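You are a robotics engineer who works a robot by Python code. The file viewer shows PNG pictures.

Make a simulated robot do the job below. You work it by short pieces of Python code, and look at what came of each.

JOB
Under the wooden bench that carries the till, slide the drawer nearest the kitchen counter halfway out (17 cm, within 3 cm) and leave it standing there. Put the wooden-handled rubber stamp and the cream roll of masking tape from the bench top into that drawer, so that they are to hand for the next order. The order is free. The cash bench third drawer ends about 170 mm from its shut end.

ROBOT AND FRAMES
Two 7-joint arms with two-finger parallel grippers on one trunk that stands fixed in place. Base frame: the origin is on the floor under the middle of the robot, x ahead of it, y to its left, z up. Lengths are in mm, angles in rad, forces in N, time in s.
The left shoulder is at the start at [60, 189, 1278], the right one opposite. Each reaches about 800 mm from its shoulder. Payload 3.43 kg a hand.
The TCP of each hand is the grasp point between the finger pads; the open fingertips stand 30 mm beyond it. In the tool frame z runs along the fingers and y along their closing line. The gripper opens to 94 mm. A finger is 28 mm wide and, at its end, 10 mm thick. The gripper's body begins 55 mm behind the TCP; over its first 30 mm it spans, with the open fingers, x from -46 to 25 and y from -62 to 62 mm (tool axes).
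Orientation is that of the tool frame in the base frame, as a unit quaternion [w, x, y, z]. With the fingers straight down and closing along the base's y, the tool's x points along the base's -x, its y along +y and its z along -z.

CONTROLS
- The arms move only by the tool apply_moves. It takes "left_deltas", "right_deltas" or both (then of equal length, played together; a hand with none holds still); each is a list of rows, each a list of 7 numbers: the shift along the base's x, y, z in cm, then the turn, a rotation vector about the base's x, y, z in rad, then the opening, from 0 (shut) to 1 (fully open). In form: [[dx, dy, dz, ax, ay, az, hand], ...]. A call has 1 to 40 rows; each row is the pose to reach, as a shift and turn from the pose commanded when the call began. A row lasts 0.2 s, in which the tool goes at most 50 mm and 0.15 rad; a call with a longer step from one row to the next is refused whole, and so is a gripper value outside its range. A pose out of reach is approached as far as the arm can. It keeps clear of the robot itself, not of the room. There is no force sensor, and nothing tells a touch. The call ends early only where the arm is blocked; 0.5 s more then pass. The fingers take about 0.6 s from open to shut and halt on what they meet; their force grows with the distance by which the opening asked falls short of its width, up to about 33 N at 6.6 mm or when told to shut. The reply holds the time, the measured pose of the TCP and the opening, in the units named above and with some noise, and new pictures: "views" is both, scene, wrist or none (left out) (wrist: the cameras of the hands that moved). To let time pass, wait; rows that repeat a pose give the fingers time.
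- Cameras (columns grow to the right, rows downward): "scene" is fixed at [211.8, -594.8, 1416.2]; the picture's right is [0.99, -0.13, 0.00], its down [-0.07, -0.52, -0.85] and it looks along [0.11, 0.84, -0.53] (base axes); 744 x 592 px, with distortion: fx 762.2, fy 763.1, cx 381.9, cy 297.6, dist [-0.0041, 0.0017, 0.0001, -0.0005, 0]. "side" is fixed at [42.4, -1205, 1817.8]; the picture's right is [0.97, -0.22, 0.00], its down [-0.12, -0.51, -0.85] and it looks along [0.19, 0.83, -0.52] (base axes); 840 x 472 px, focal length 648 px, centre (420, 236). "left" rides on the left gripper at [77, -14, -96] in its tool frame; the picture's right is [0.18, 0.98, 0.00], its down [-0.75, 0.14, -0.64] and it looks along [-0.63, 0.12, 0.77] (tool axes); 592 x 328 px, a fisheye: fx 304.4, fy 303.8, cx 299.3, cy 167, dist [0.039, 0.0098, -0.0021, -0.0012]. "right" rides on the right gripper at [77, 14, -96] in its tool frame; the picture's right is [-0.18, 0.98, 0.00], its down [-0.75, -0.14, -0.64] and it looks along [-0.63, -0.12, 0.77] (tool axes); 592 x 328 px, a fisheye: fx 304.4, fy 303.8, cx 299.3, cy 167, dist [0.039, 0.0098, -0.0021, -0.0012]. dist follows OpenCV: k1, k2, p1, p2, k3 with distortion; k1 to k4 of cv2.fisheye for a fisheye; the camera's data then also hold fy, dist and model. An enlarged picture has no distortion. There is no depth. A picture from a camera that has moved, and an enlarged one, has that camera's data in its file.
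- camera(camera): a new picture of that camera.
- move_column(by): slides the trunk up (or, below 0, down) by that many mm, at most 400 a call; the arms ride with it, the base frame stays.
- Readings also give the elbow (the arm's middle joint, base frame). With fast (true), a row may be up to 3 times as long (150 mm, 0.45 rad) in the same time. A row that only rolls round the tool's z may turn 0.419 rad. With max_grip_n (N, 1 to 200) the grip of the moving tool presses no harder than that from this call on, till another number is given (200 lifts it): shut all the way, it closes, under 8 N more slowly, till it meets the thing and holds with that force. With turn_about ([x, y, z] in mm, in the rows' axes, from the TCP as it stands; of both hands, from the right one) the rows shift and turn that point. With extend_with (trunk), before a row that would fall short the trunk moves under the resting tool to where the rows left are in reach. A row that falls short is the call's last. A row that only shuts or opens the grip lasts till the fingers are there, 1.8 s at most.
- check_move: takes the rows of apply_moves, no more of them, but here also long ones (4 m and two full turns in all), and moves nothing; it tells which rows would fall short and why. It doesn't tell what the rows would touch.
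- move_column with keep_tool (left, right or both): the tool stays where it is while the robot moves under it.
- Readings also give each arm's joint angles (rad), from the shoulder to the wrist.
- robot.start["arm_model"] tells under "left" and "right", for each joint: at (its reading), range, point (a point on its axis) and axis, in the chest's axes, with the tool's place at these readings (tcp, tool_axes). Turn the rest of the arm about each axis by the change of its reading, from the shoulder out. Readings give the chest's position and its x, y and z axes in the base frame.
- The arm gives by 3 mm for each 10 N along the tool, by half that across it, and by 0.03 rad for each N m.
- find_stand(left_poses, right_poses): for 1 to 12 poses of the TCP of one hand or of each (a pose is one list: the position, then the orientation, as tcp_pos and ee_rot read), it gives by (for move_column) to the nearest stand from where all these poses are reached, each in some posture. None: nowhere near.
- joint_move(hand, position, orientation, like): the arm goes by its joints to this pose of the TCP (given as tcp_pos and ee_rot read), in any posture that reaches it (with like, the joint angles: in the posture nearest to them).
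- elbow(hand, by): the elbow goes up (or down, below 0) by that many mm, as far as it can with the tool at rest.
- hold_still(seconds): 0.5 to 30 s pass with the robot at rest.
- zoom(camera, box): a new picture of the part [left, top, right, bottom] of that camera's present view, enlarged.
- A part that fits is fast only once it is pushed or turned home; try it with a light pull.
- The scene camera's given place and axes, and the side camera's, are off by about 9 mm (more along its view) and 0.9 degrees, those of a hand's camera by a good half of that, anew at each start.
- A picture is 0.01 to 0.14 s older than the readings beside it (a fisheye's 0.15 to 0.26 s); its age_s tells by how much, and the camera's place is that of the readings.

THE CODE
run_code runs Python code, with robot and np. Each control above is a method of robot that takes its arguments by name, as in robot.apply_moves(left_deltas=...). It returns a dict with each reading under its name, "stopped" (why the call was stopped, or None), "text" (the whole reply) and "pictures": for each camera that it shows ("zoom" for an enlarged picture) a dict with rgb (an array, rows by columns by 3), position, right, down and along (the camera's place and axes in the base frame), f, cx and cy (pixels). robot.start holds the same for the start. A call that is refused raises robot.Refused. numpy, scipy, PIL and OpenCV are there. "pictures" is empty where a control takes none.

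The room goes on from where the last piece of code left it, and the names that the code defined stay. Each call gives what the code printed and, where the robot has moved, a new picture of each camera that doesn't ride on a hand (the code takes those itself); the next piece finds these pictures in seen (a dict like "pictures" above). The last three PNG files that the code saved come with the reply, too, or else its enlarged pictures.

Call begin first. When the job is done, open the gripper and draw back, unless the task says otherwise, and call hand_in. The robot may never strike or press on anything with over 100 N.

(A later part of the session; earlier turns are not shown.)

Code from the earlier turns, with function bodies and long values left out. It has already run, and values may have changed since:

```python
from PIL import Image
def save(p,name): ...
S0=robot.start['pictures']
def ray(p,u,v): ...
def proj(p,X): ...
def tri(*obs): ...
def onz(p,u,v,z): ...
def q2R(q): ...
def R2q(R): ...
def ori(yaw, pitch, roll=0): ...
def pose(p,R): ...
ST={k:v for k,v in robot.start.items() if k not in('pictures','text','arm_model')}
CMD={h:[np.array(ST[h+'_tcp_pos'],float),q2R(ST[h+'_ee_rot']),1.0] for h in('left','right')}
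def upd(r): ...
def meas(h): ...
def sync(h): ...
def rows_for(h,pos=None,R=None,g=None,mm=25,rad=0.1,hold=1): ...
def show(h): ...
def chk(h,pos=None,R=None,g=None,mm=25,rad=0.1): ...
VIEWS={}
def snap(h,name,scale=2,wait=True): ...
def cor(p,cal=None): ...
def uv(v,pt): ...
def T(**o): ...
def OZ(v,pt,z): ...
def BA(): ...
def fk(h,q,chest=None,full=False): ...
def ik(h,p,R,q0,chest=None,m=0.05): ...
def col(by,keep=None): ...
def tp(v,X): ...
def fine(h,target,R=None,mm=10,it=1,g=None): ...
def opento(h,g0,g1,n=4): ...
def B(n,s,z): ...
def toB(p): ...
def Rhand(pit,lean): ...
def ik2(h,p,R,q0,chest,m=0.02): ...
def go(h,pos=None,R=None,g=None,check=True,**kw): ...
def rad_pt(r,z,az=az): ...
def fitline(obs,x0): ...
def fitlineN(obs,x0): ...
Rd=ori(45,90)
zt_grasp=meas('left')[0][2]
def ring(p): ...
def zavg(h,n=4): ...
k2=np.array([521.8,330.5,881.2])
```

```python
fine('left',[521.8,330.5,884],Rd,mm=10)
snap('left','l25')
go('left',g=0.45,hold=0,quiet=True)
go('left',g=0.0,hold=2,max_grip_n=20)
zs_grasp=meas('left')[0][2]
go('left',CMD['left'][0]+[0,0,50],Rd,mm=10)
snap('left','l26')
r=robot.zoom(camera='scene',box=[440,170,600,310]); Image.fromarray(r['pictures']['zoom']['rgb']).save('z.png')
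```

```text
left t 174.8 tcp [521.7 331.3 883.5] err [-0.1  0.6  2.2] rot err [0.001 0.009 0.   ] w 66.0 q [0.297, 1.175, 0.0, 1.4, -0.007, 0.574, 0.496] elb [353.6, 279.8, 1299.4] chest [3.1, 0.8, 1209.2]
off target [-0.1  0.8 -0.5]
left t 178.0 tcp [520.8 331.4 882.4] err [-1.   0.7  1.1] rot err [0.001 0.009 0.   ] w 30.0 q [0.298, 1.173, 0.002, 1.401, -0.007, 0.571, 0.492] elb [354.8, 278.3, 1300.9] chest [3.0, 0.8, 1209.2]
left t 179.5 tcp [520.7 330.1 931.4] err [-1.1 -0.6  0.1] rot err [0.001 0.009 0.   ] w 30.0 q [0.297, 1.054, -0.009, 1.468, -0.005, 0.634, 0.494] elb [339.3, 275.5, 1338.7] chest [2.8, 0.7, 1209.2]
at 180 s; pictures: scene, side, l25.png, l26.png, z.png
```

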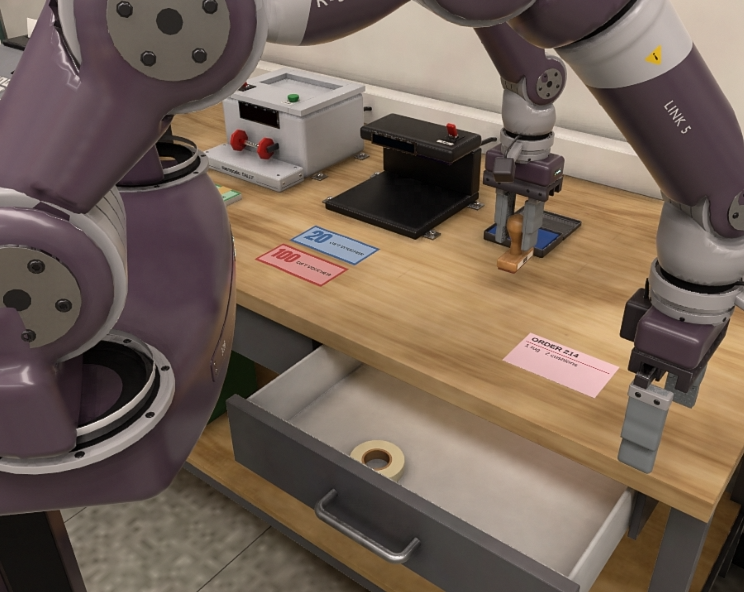

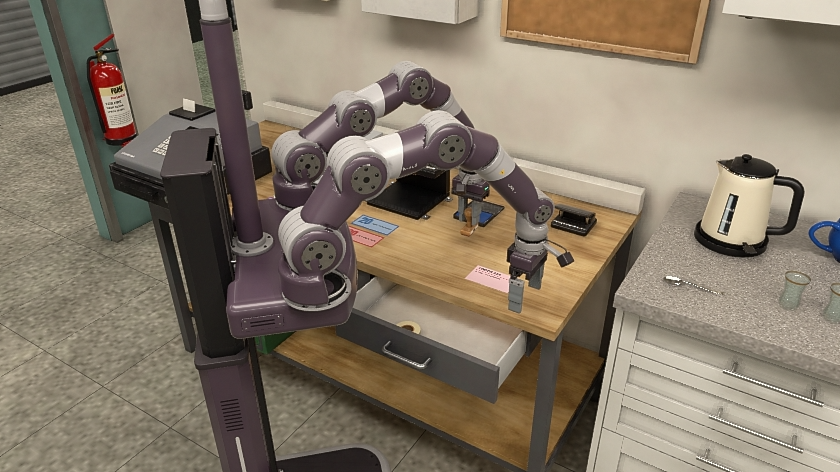

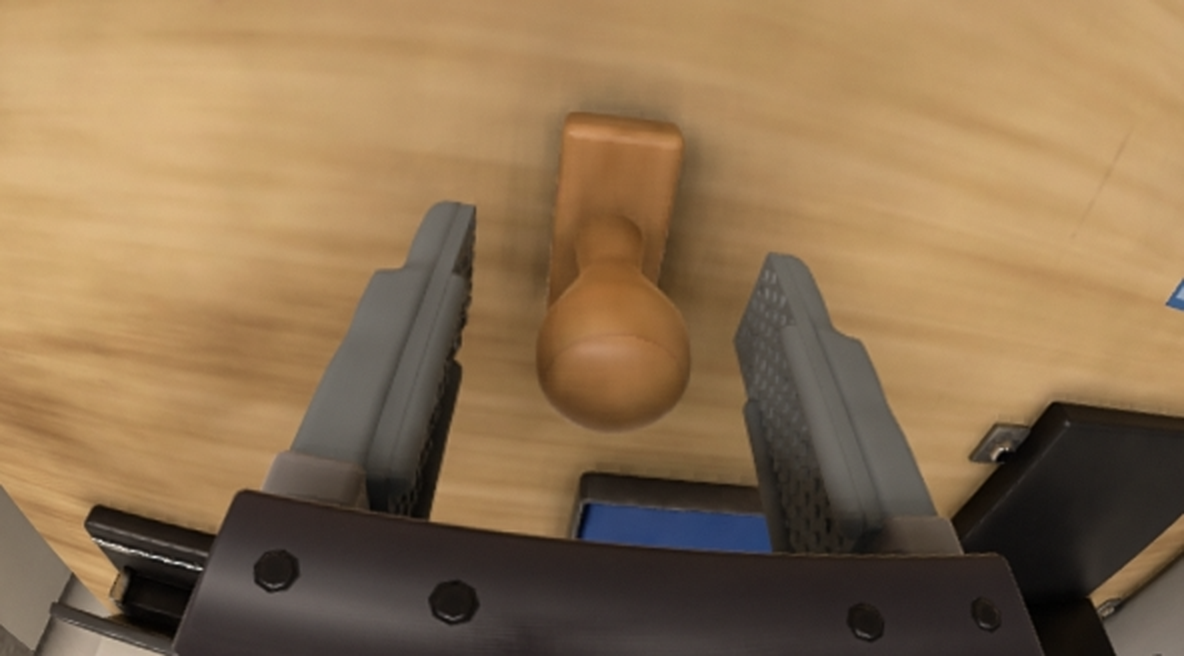

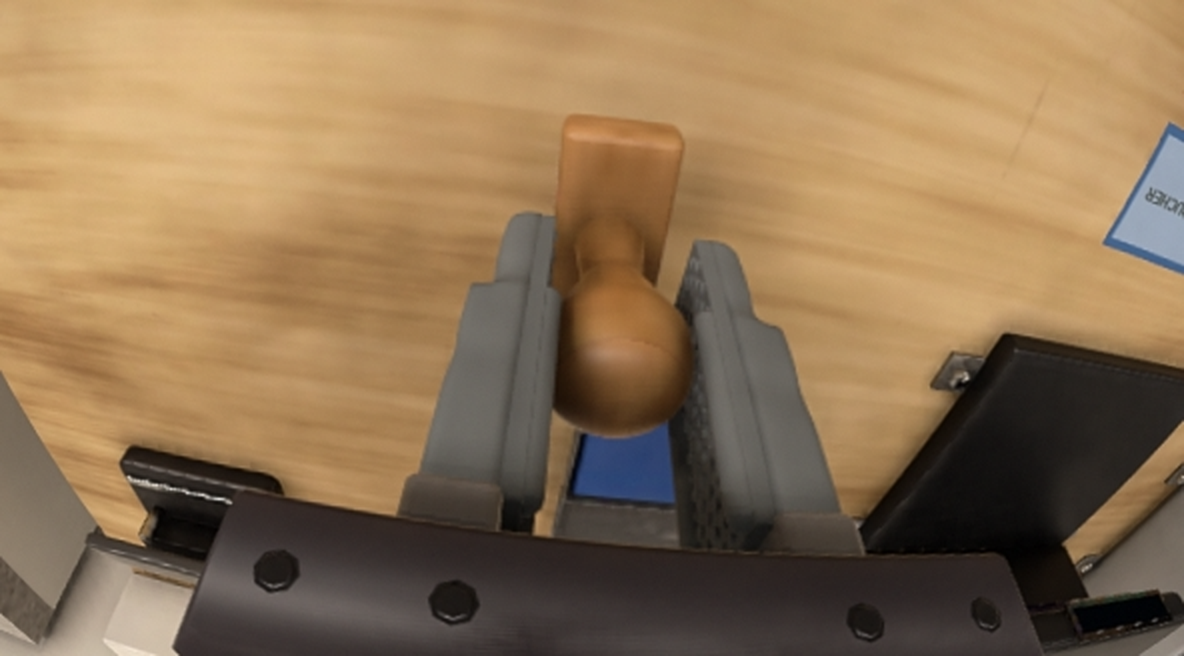

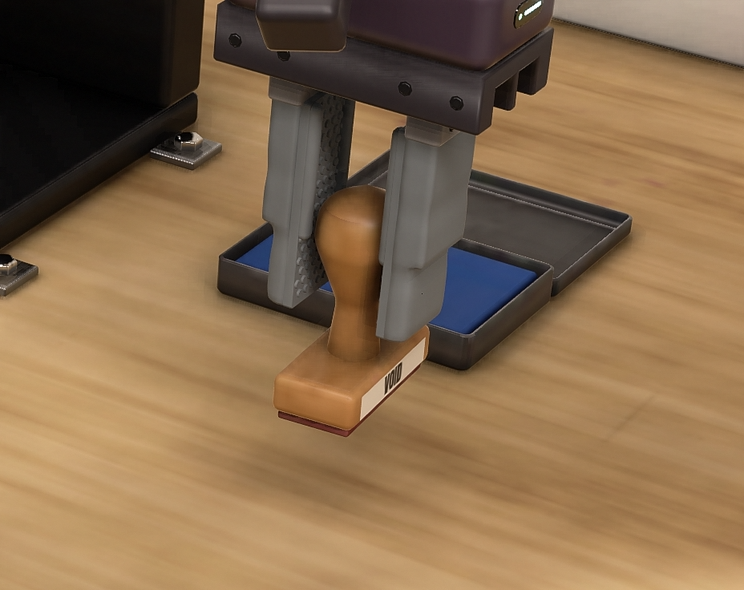

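```python
ztd=zs_grasp-(zt_grasp-729.5); print(ztd)
go('left',B(302,-215,930),Rd,mm=18)
go('left',B(302,-215,830),Rd,mm=15); print(toB(meas('left')[0]))
go('left',B(302,-215,ztd+14),Rd,mm=10); print(toB(meas('left')[0]))
snap('left','l27'); snap('right','r14',wait=False)
r=robot.zoom(camera='scene',box=[330,350,570,540]); Image.fromarray(r['pictures']['zoom']['rgb']).save('z.png')
```

```text
758.6
left t 185.0 tcp [362.   61.5 932.5] err [-3.6 -0.   2.5] rot err [0.001 0.009 0.   ] w 30.0 q [-0.398, 0.684, 0.248, 2.04, 0.005, 0.175, 1.178] elb [290.2, 90.3, 1398.4] chest [2.1, -0.2, 1207.2]
left t 187.0 tcp [365.4  61.5 833. ] err [-0.2 -0.   3. ] rot err [ 0.     0.004 -0.001] w 30.0 q [-0.396, 0.965, 0.335, 1.836, -0.035, 0.007, 1.218] elb [330.8, 72.2, 1306.3] chest [2.2, -0.2, 1207.2]
[ 301.9 -214.9  833. ]
left t 189.0 tcp [363.5  61.4 774.7] err [-2.1 -0.1  2.1] rot err [ 0.     0.004 -0.001] w 30.0 q [-0.4, 1.134, 0.367, 1.684, 0.031, -0.042, 1.154] elb [339.8, 69.4, 1252.5] chest [2.2, -0.2, 1207.2]
[ 300.4 -213.6  774.7]
at 190 s; pictures: scene, side, l27.png, r14.png, z.png
```

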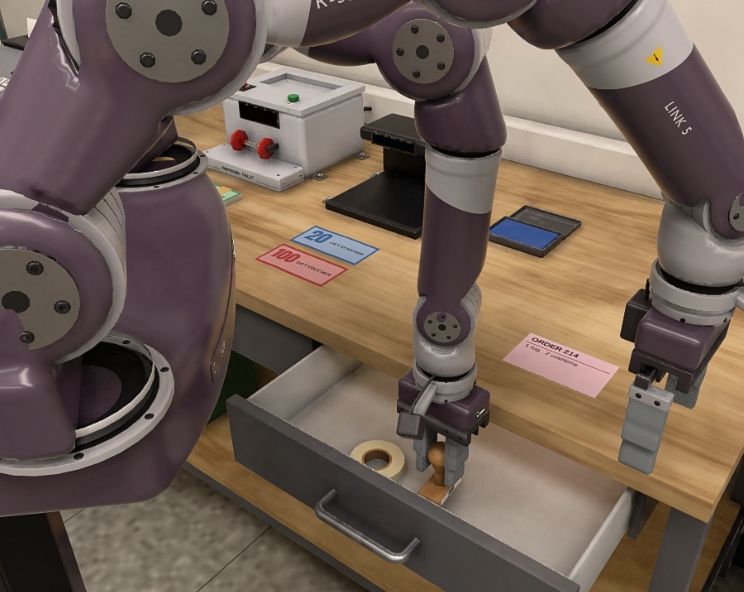

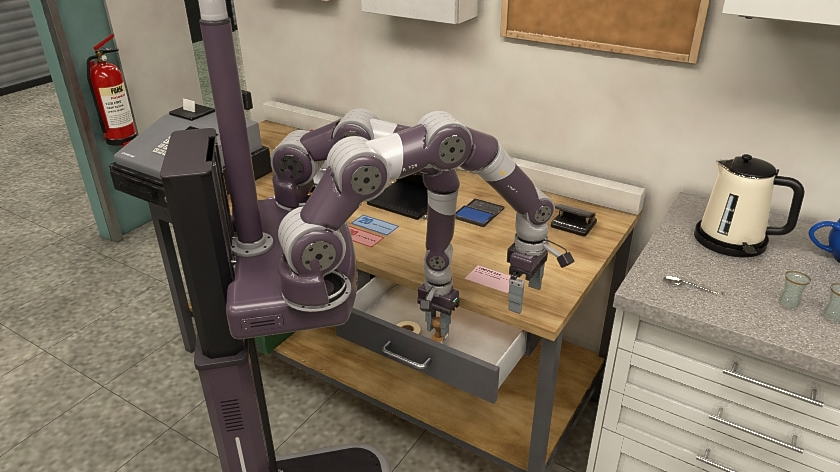

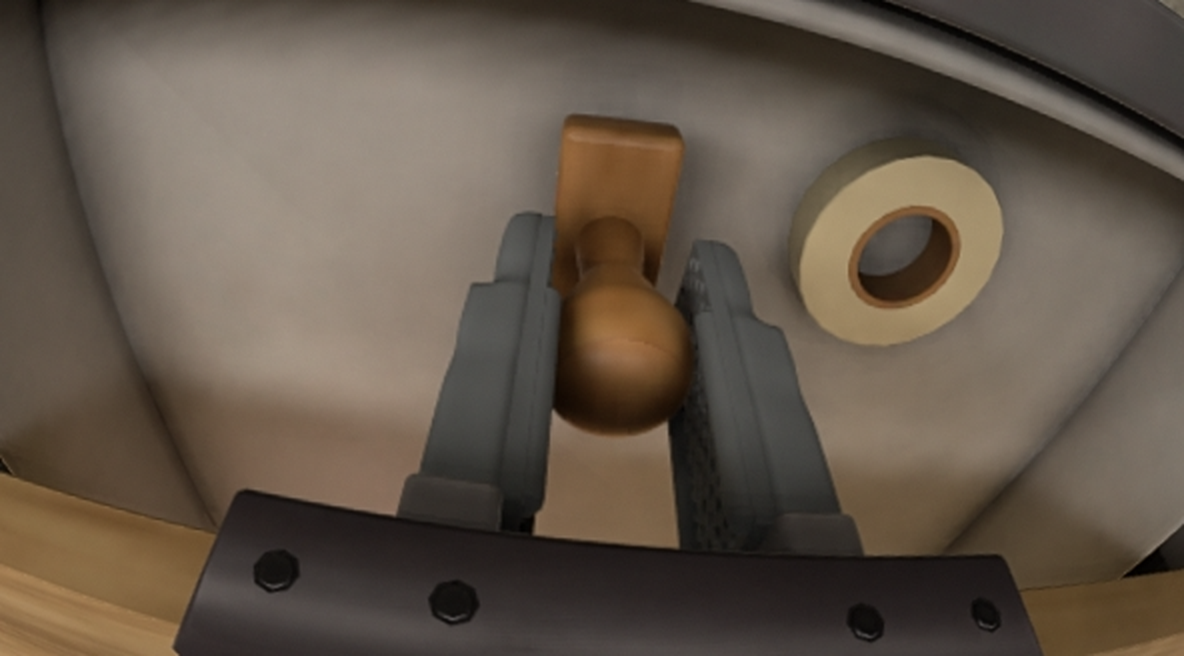

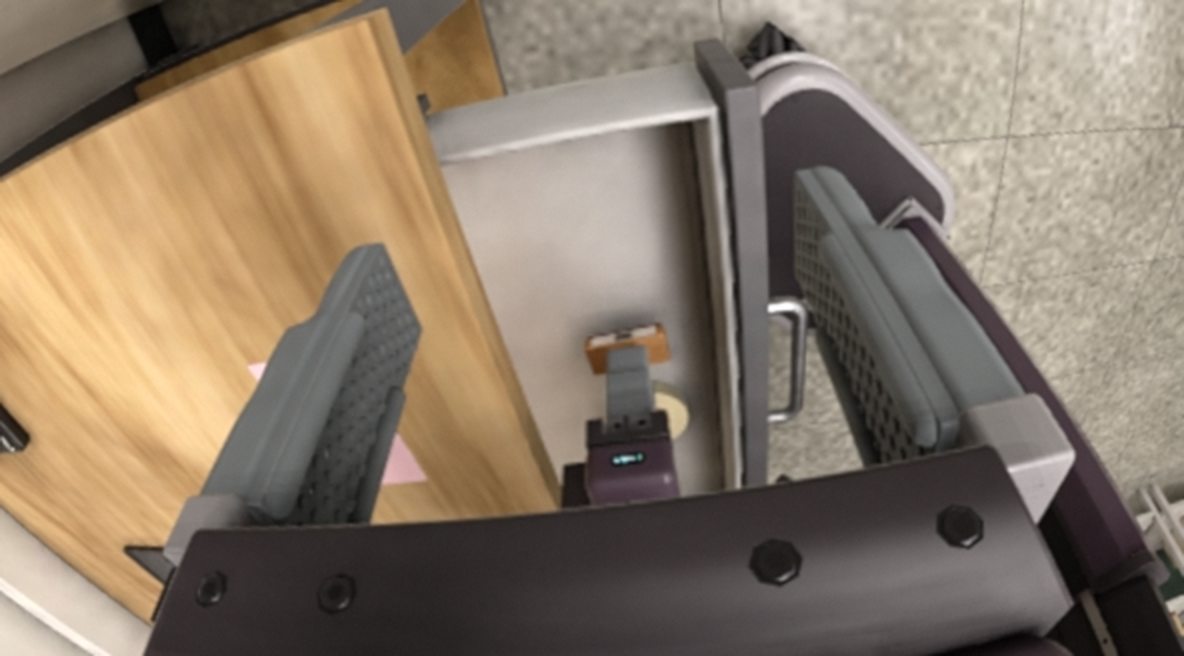

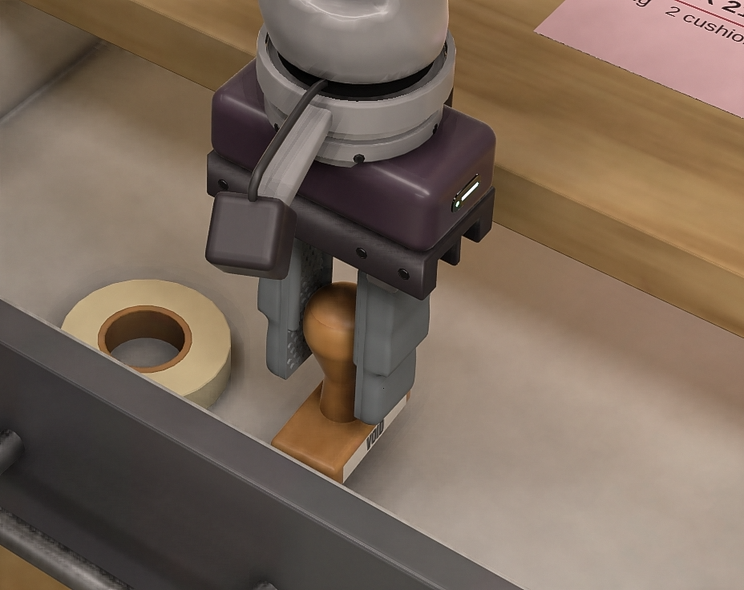

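```python
for z in (ztd+1,ztd-2,ztd-4):
    c=CMD['left'][0].copy(); c[2]=z
    go('left',c,Rd,mm=5,quiet=True,hold=2); m=meas('left')[0]; print(round(z,1),m)
    if m[2]-z>3.6: break
snap('left','l28')
```

```text
759.6 [363.3  61.  761.9]
756.6 [364.4  62.6 759.8]
754.6 [364.6  62.4 759.3]
at 193 s; pictures: scene, side, l28.png
```

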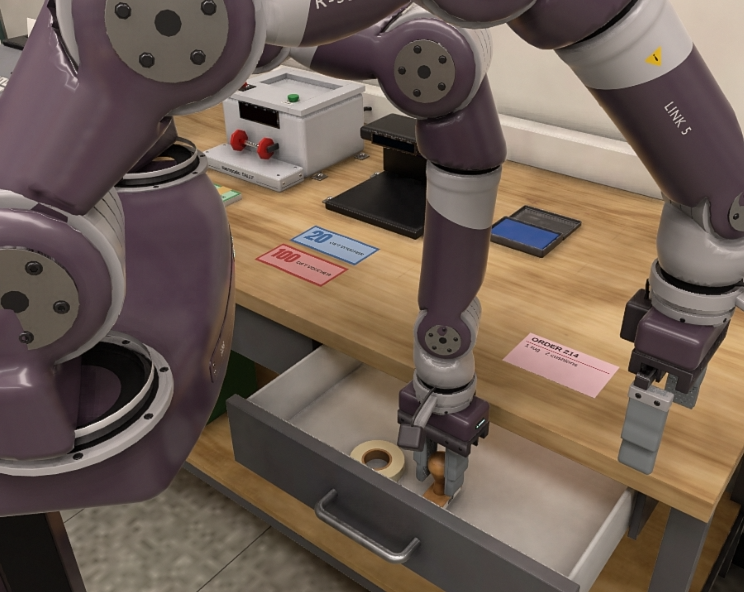

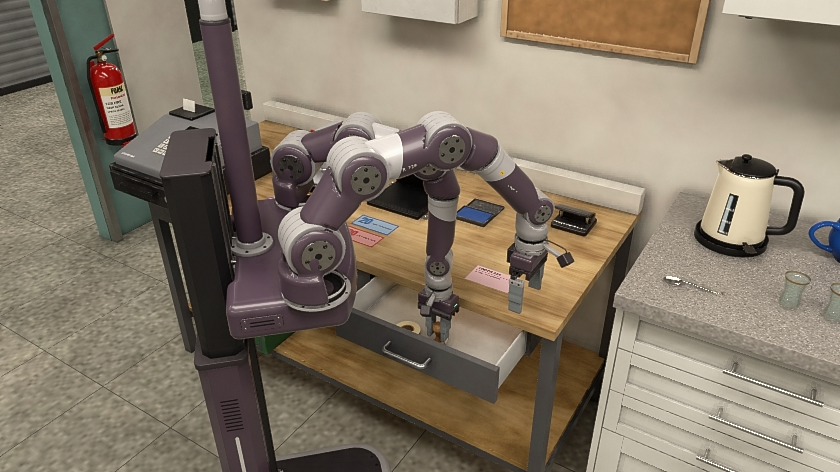

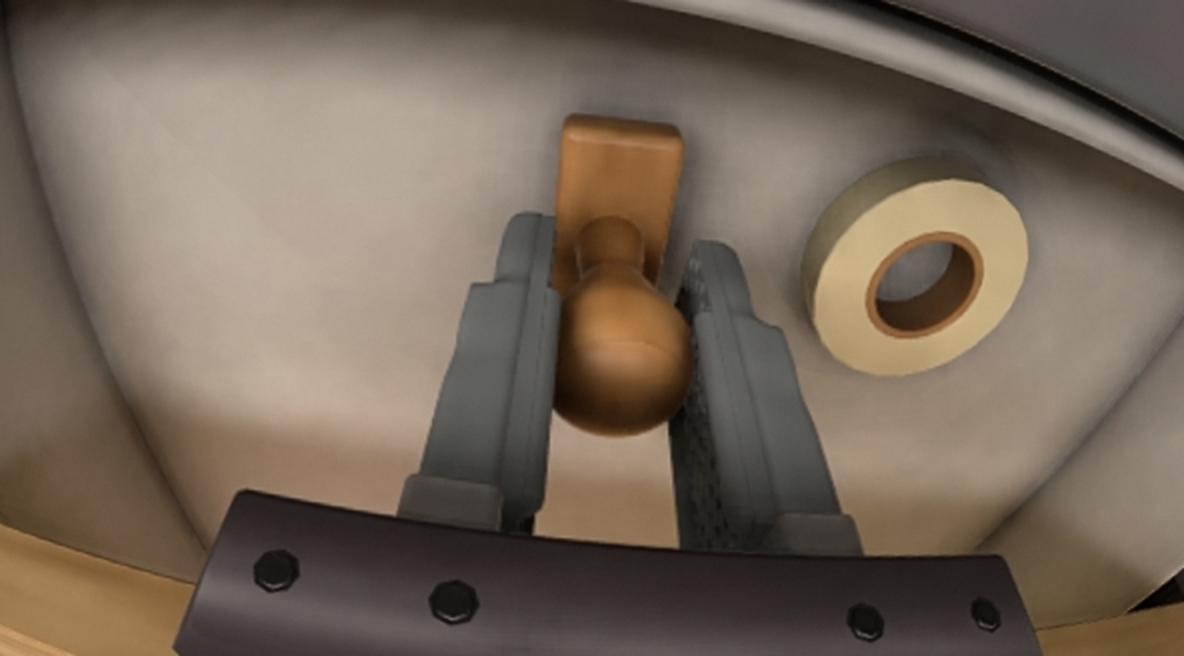

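```python
go('left',CMD['left'][0]+[0,0,2],Rd,quiet=True)
opento('left',0.37,0.7,4)
snap('left','l29')
go('left',B(302,-215,840),Rd,mm=12)
go('left',B(302,-215,940),Rd,mm=25)
snap('left','l30'); snap('right','r15',wait=False)
```

```text
left t 195.2 tcp [364.1  61.4 758.2] err [-1.5 -0.1  1.6] rot err [0.001 0.007 0.   ] w 66.0 q [-0.398, 1.185, 0.367, 1.635, 0.023, -0.04, 1.159] elb [343.7, 72.1, 1236.9] chest [2.2, -0.3, 1207.2]
left t 197.9 tcp [362.6  61.2 841.7] err [-3.  -0.3  1.7] rot err [0.001 0.007 0.   ] w 66.0 q [-0.398, 0.918, 0.36, 1.847, 0.0, 0.023, 1.183] elb [325.7, 78.2, 1319.0] chest [2.2, -0.2, 1207.2]
left t 199.4 tcp [364.5  63.8 943.5] err [-1.1  2.3  3.5] rot err [0.002 0.005 0.   ] w 66.0 q [-0.389, 0.62, 0.295, 2.023, -0.003, 0.209, 1.178] elb [281.6, 100.2, 1405.9] chest [2.0, -0.2, 1207.2]
at 200 s; pictures: scene, side, l29.png, l30.png, r15.png
```

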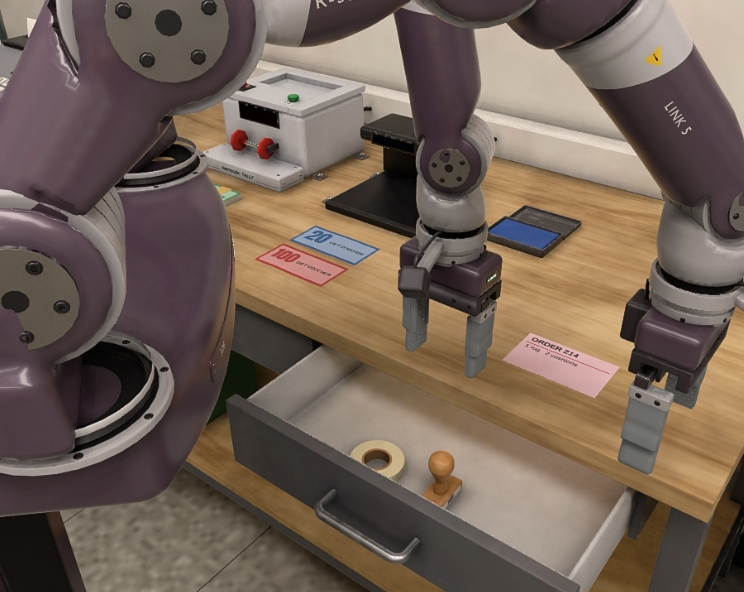

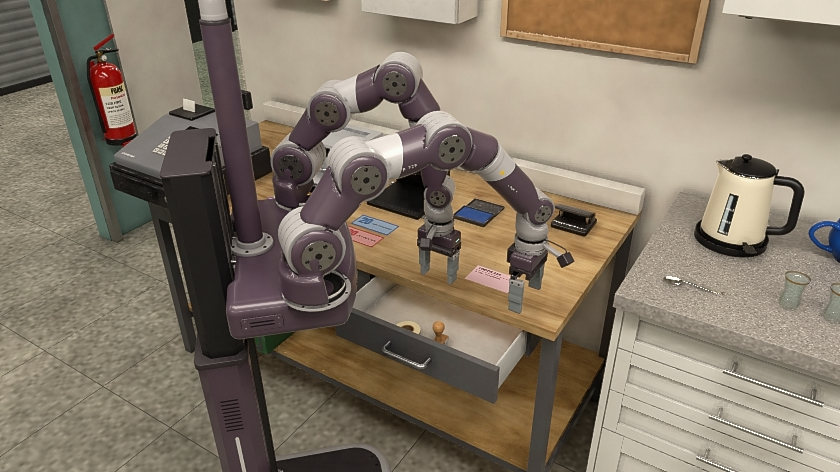

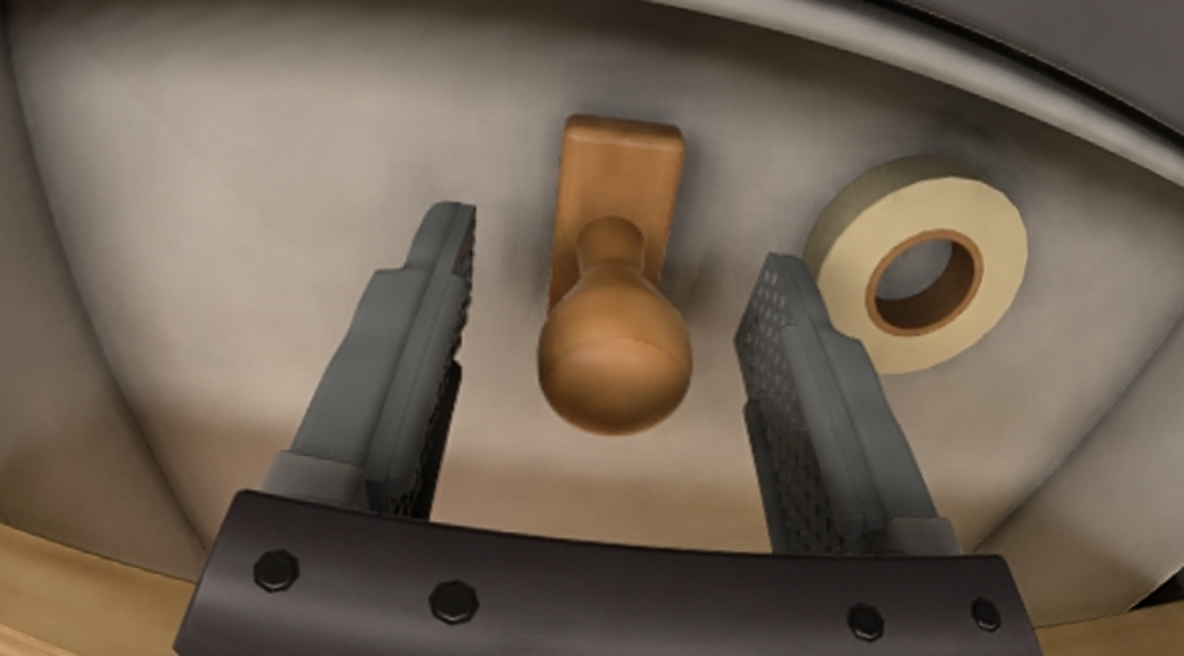

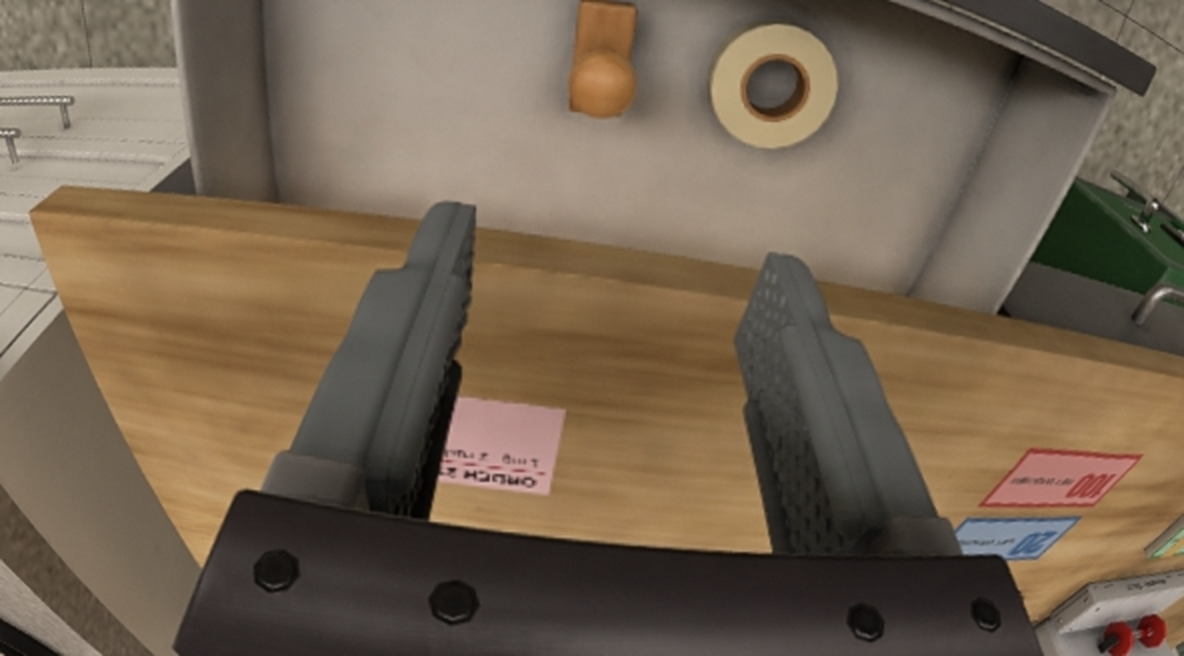

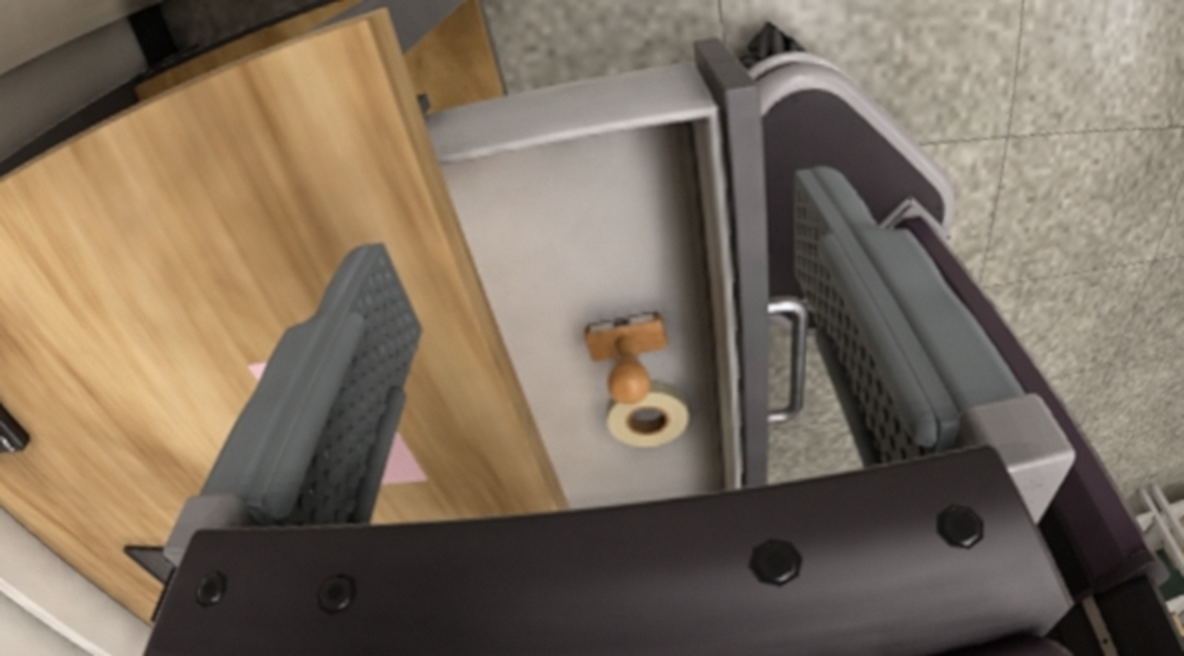

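```python
go('left',[380,330,1080],ori(20,90),g=1.0)
go('right',[500,-170,1070],ori(90,90),g=1.0)
upd(robot.hold_still(seconds=2))
r=robot.camera(camera='scene'); VIEWS['scF']=dict(r['pictures']['scene'],cam='scene')
print('bar now',fitline([('r15',(801,350)),('scF',(360,538))],[172,737]),'was 343.9')
a=S0['scene']['rgb']; b=VIEWS['scF']['rgb']
Image.fromarray(np.hstack([a,b])).save('cmp.png')
```

```text
left t 203.3 tcp [ 378.8  334.8 1081.4] err [-1.2  4.8  1.4] rot err [ 0.004  0.003 -0.001] w 94.1 q [0.424, 0.347, 0.127, 2.021, -0.009, 0.642, -0.07] elb [206.2, 252.0, 1485.2] chest [1.9, 1.7, 1208.8]
right t 205.4 tcp [ 497.2 -170.  1071.3] err [-2.8  0.   1.3] rot err [ 0.01  -0.004 -0.003] w 93.8 q [-0.04, 0.393, 0.515, 1.368, 0.01, 0.857, -1.536] elb [267.7, -179.6, 1425.0] chest [1.5, 1.6, 1208.8]
bar now (array([171.6, 733.7]), array([ 0., -0.])) was 343.9
at 207 s; pictures: scene, side, cmp.png
```

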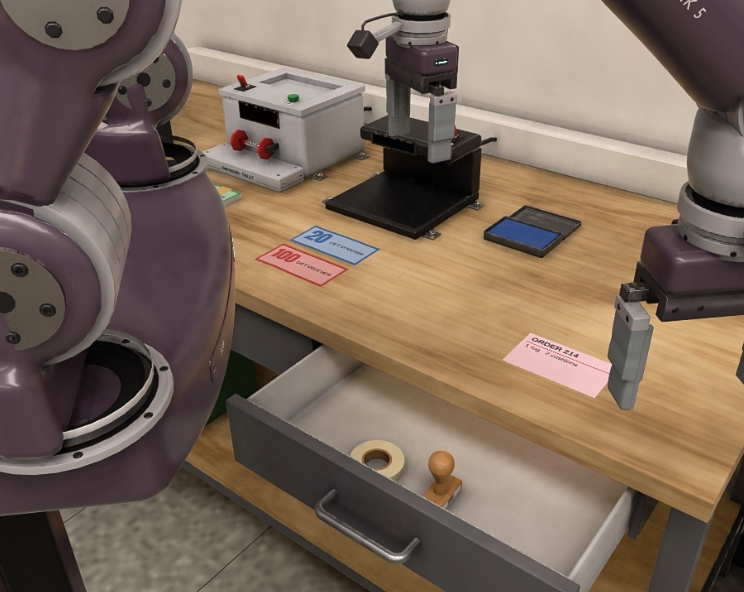

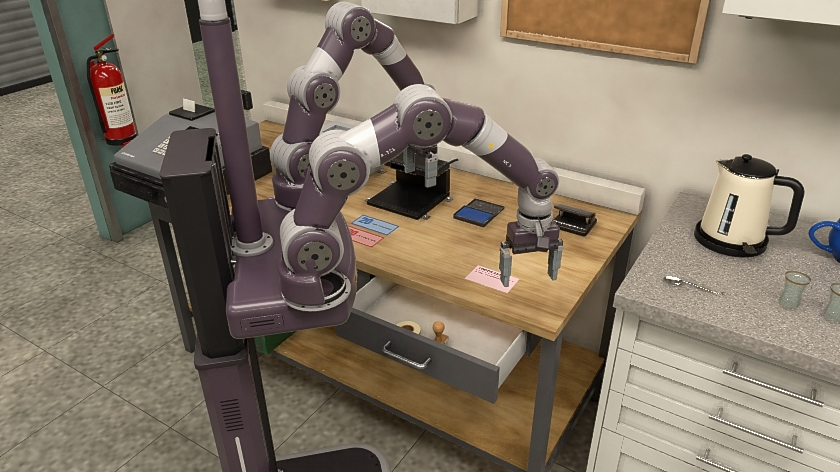

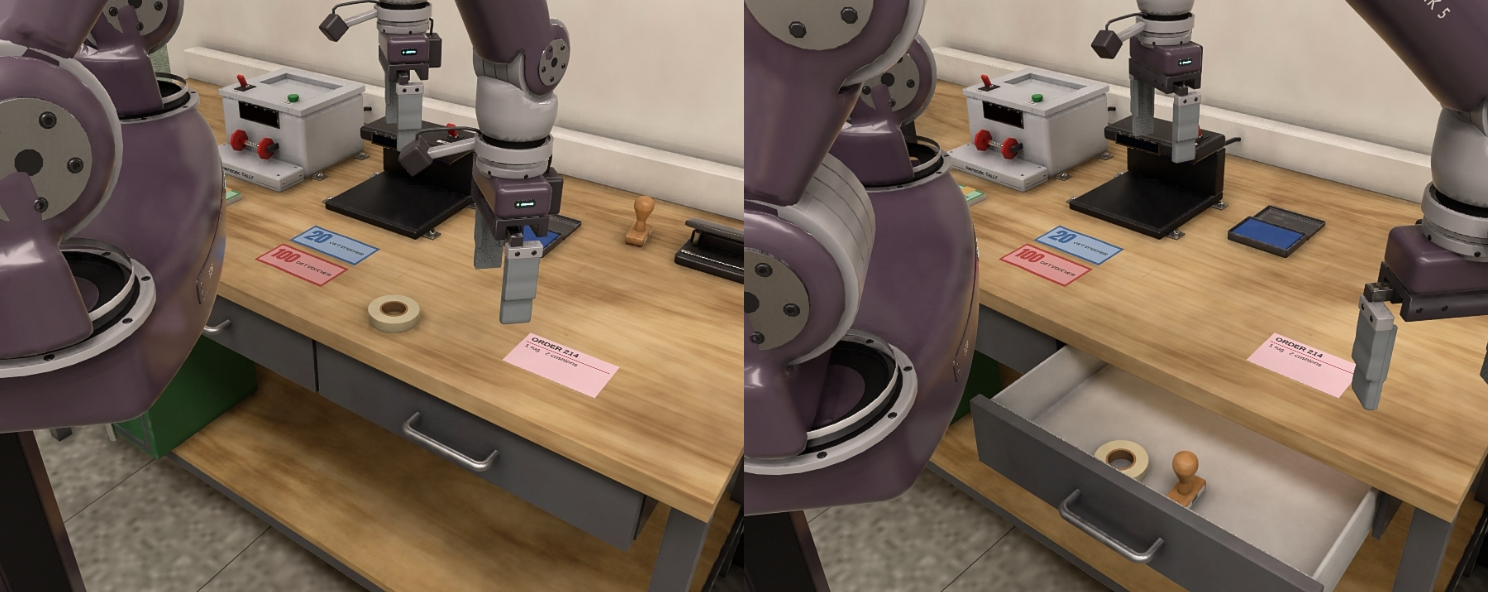

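Request:
hand_in()

```text
Handed in.
```

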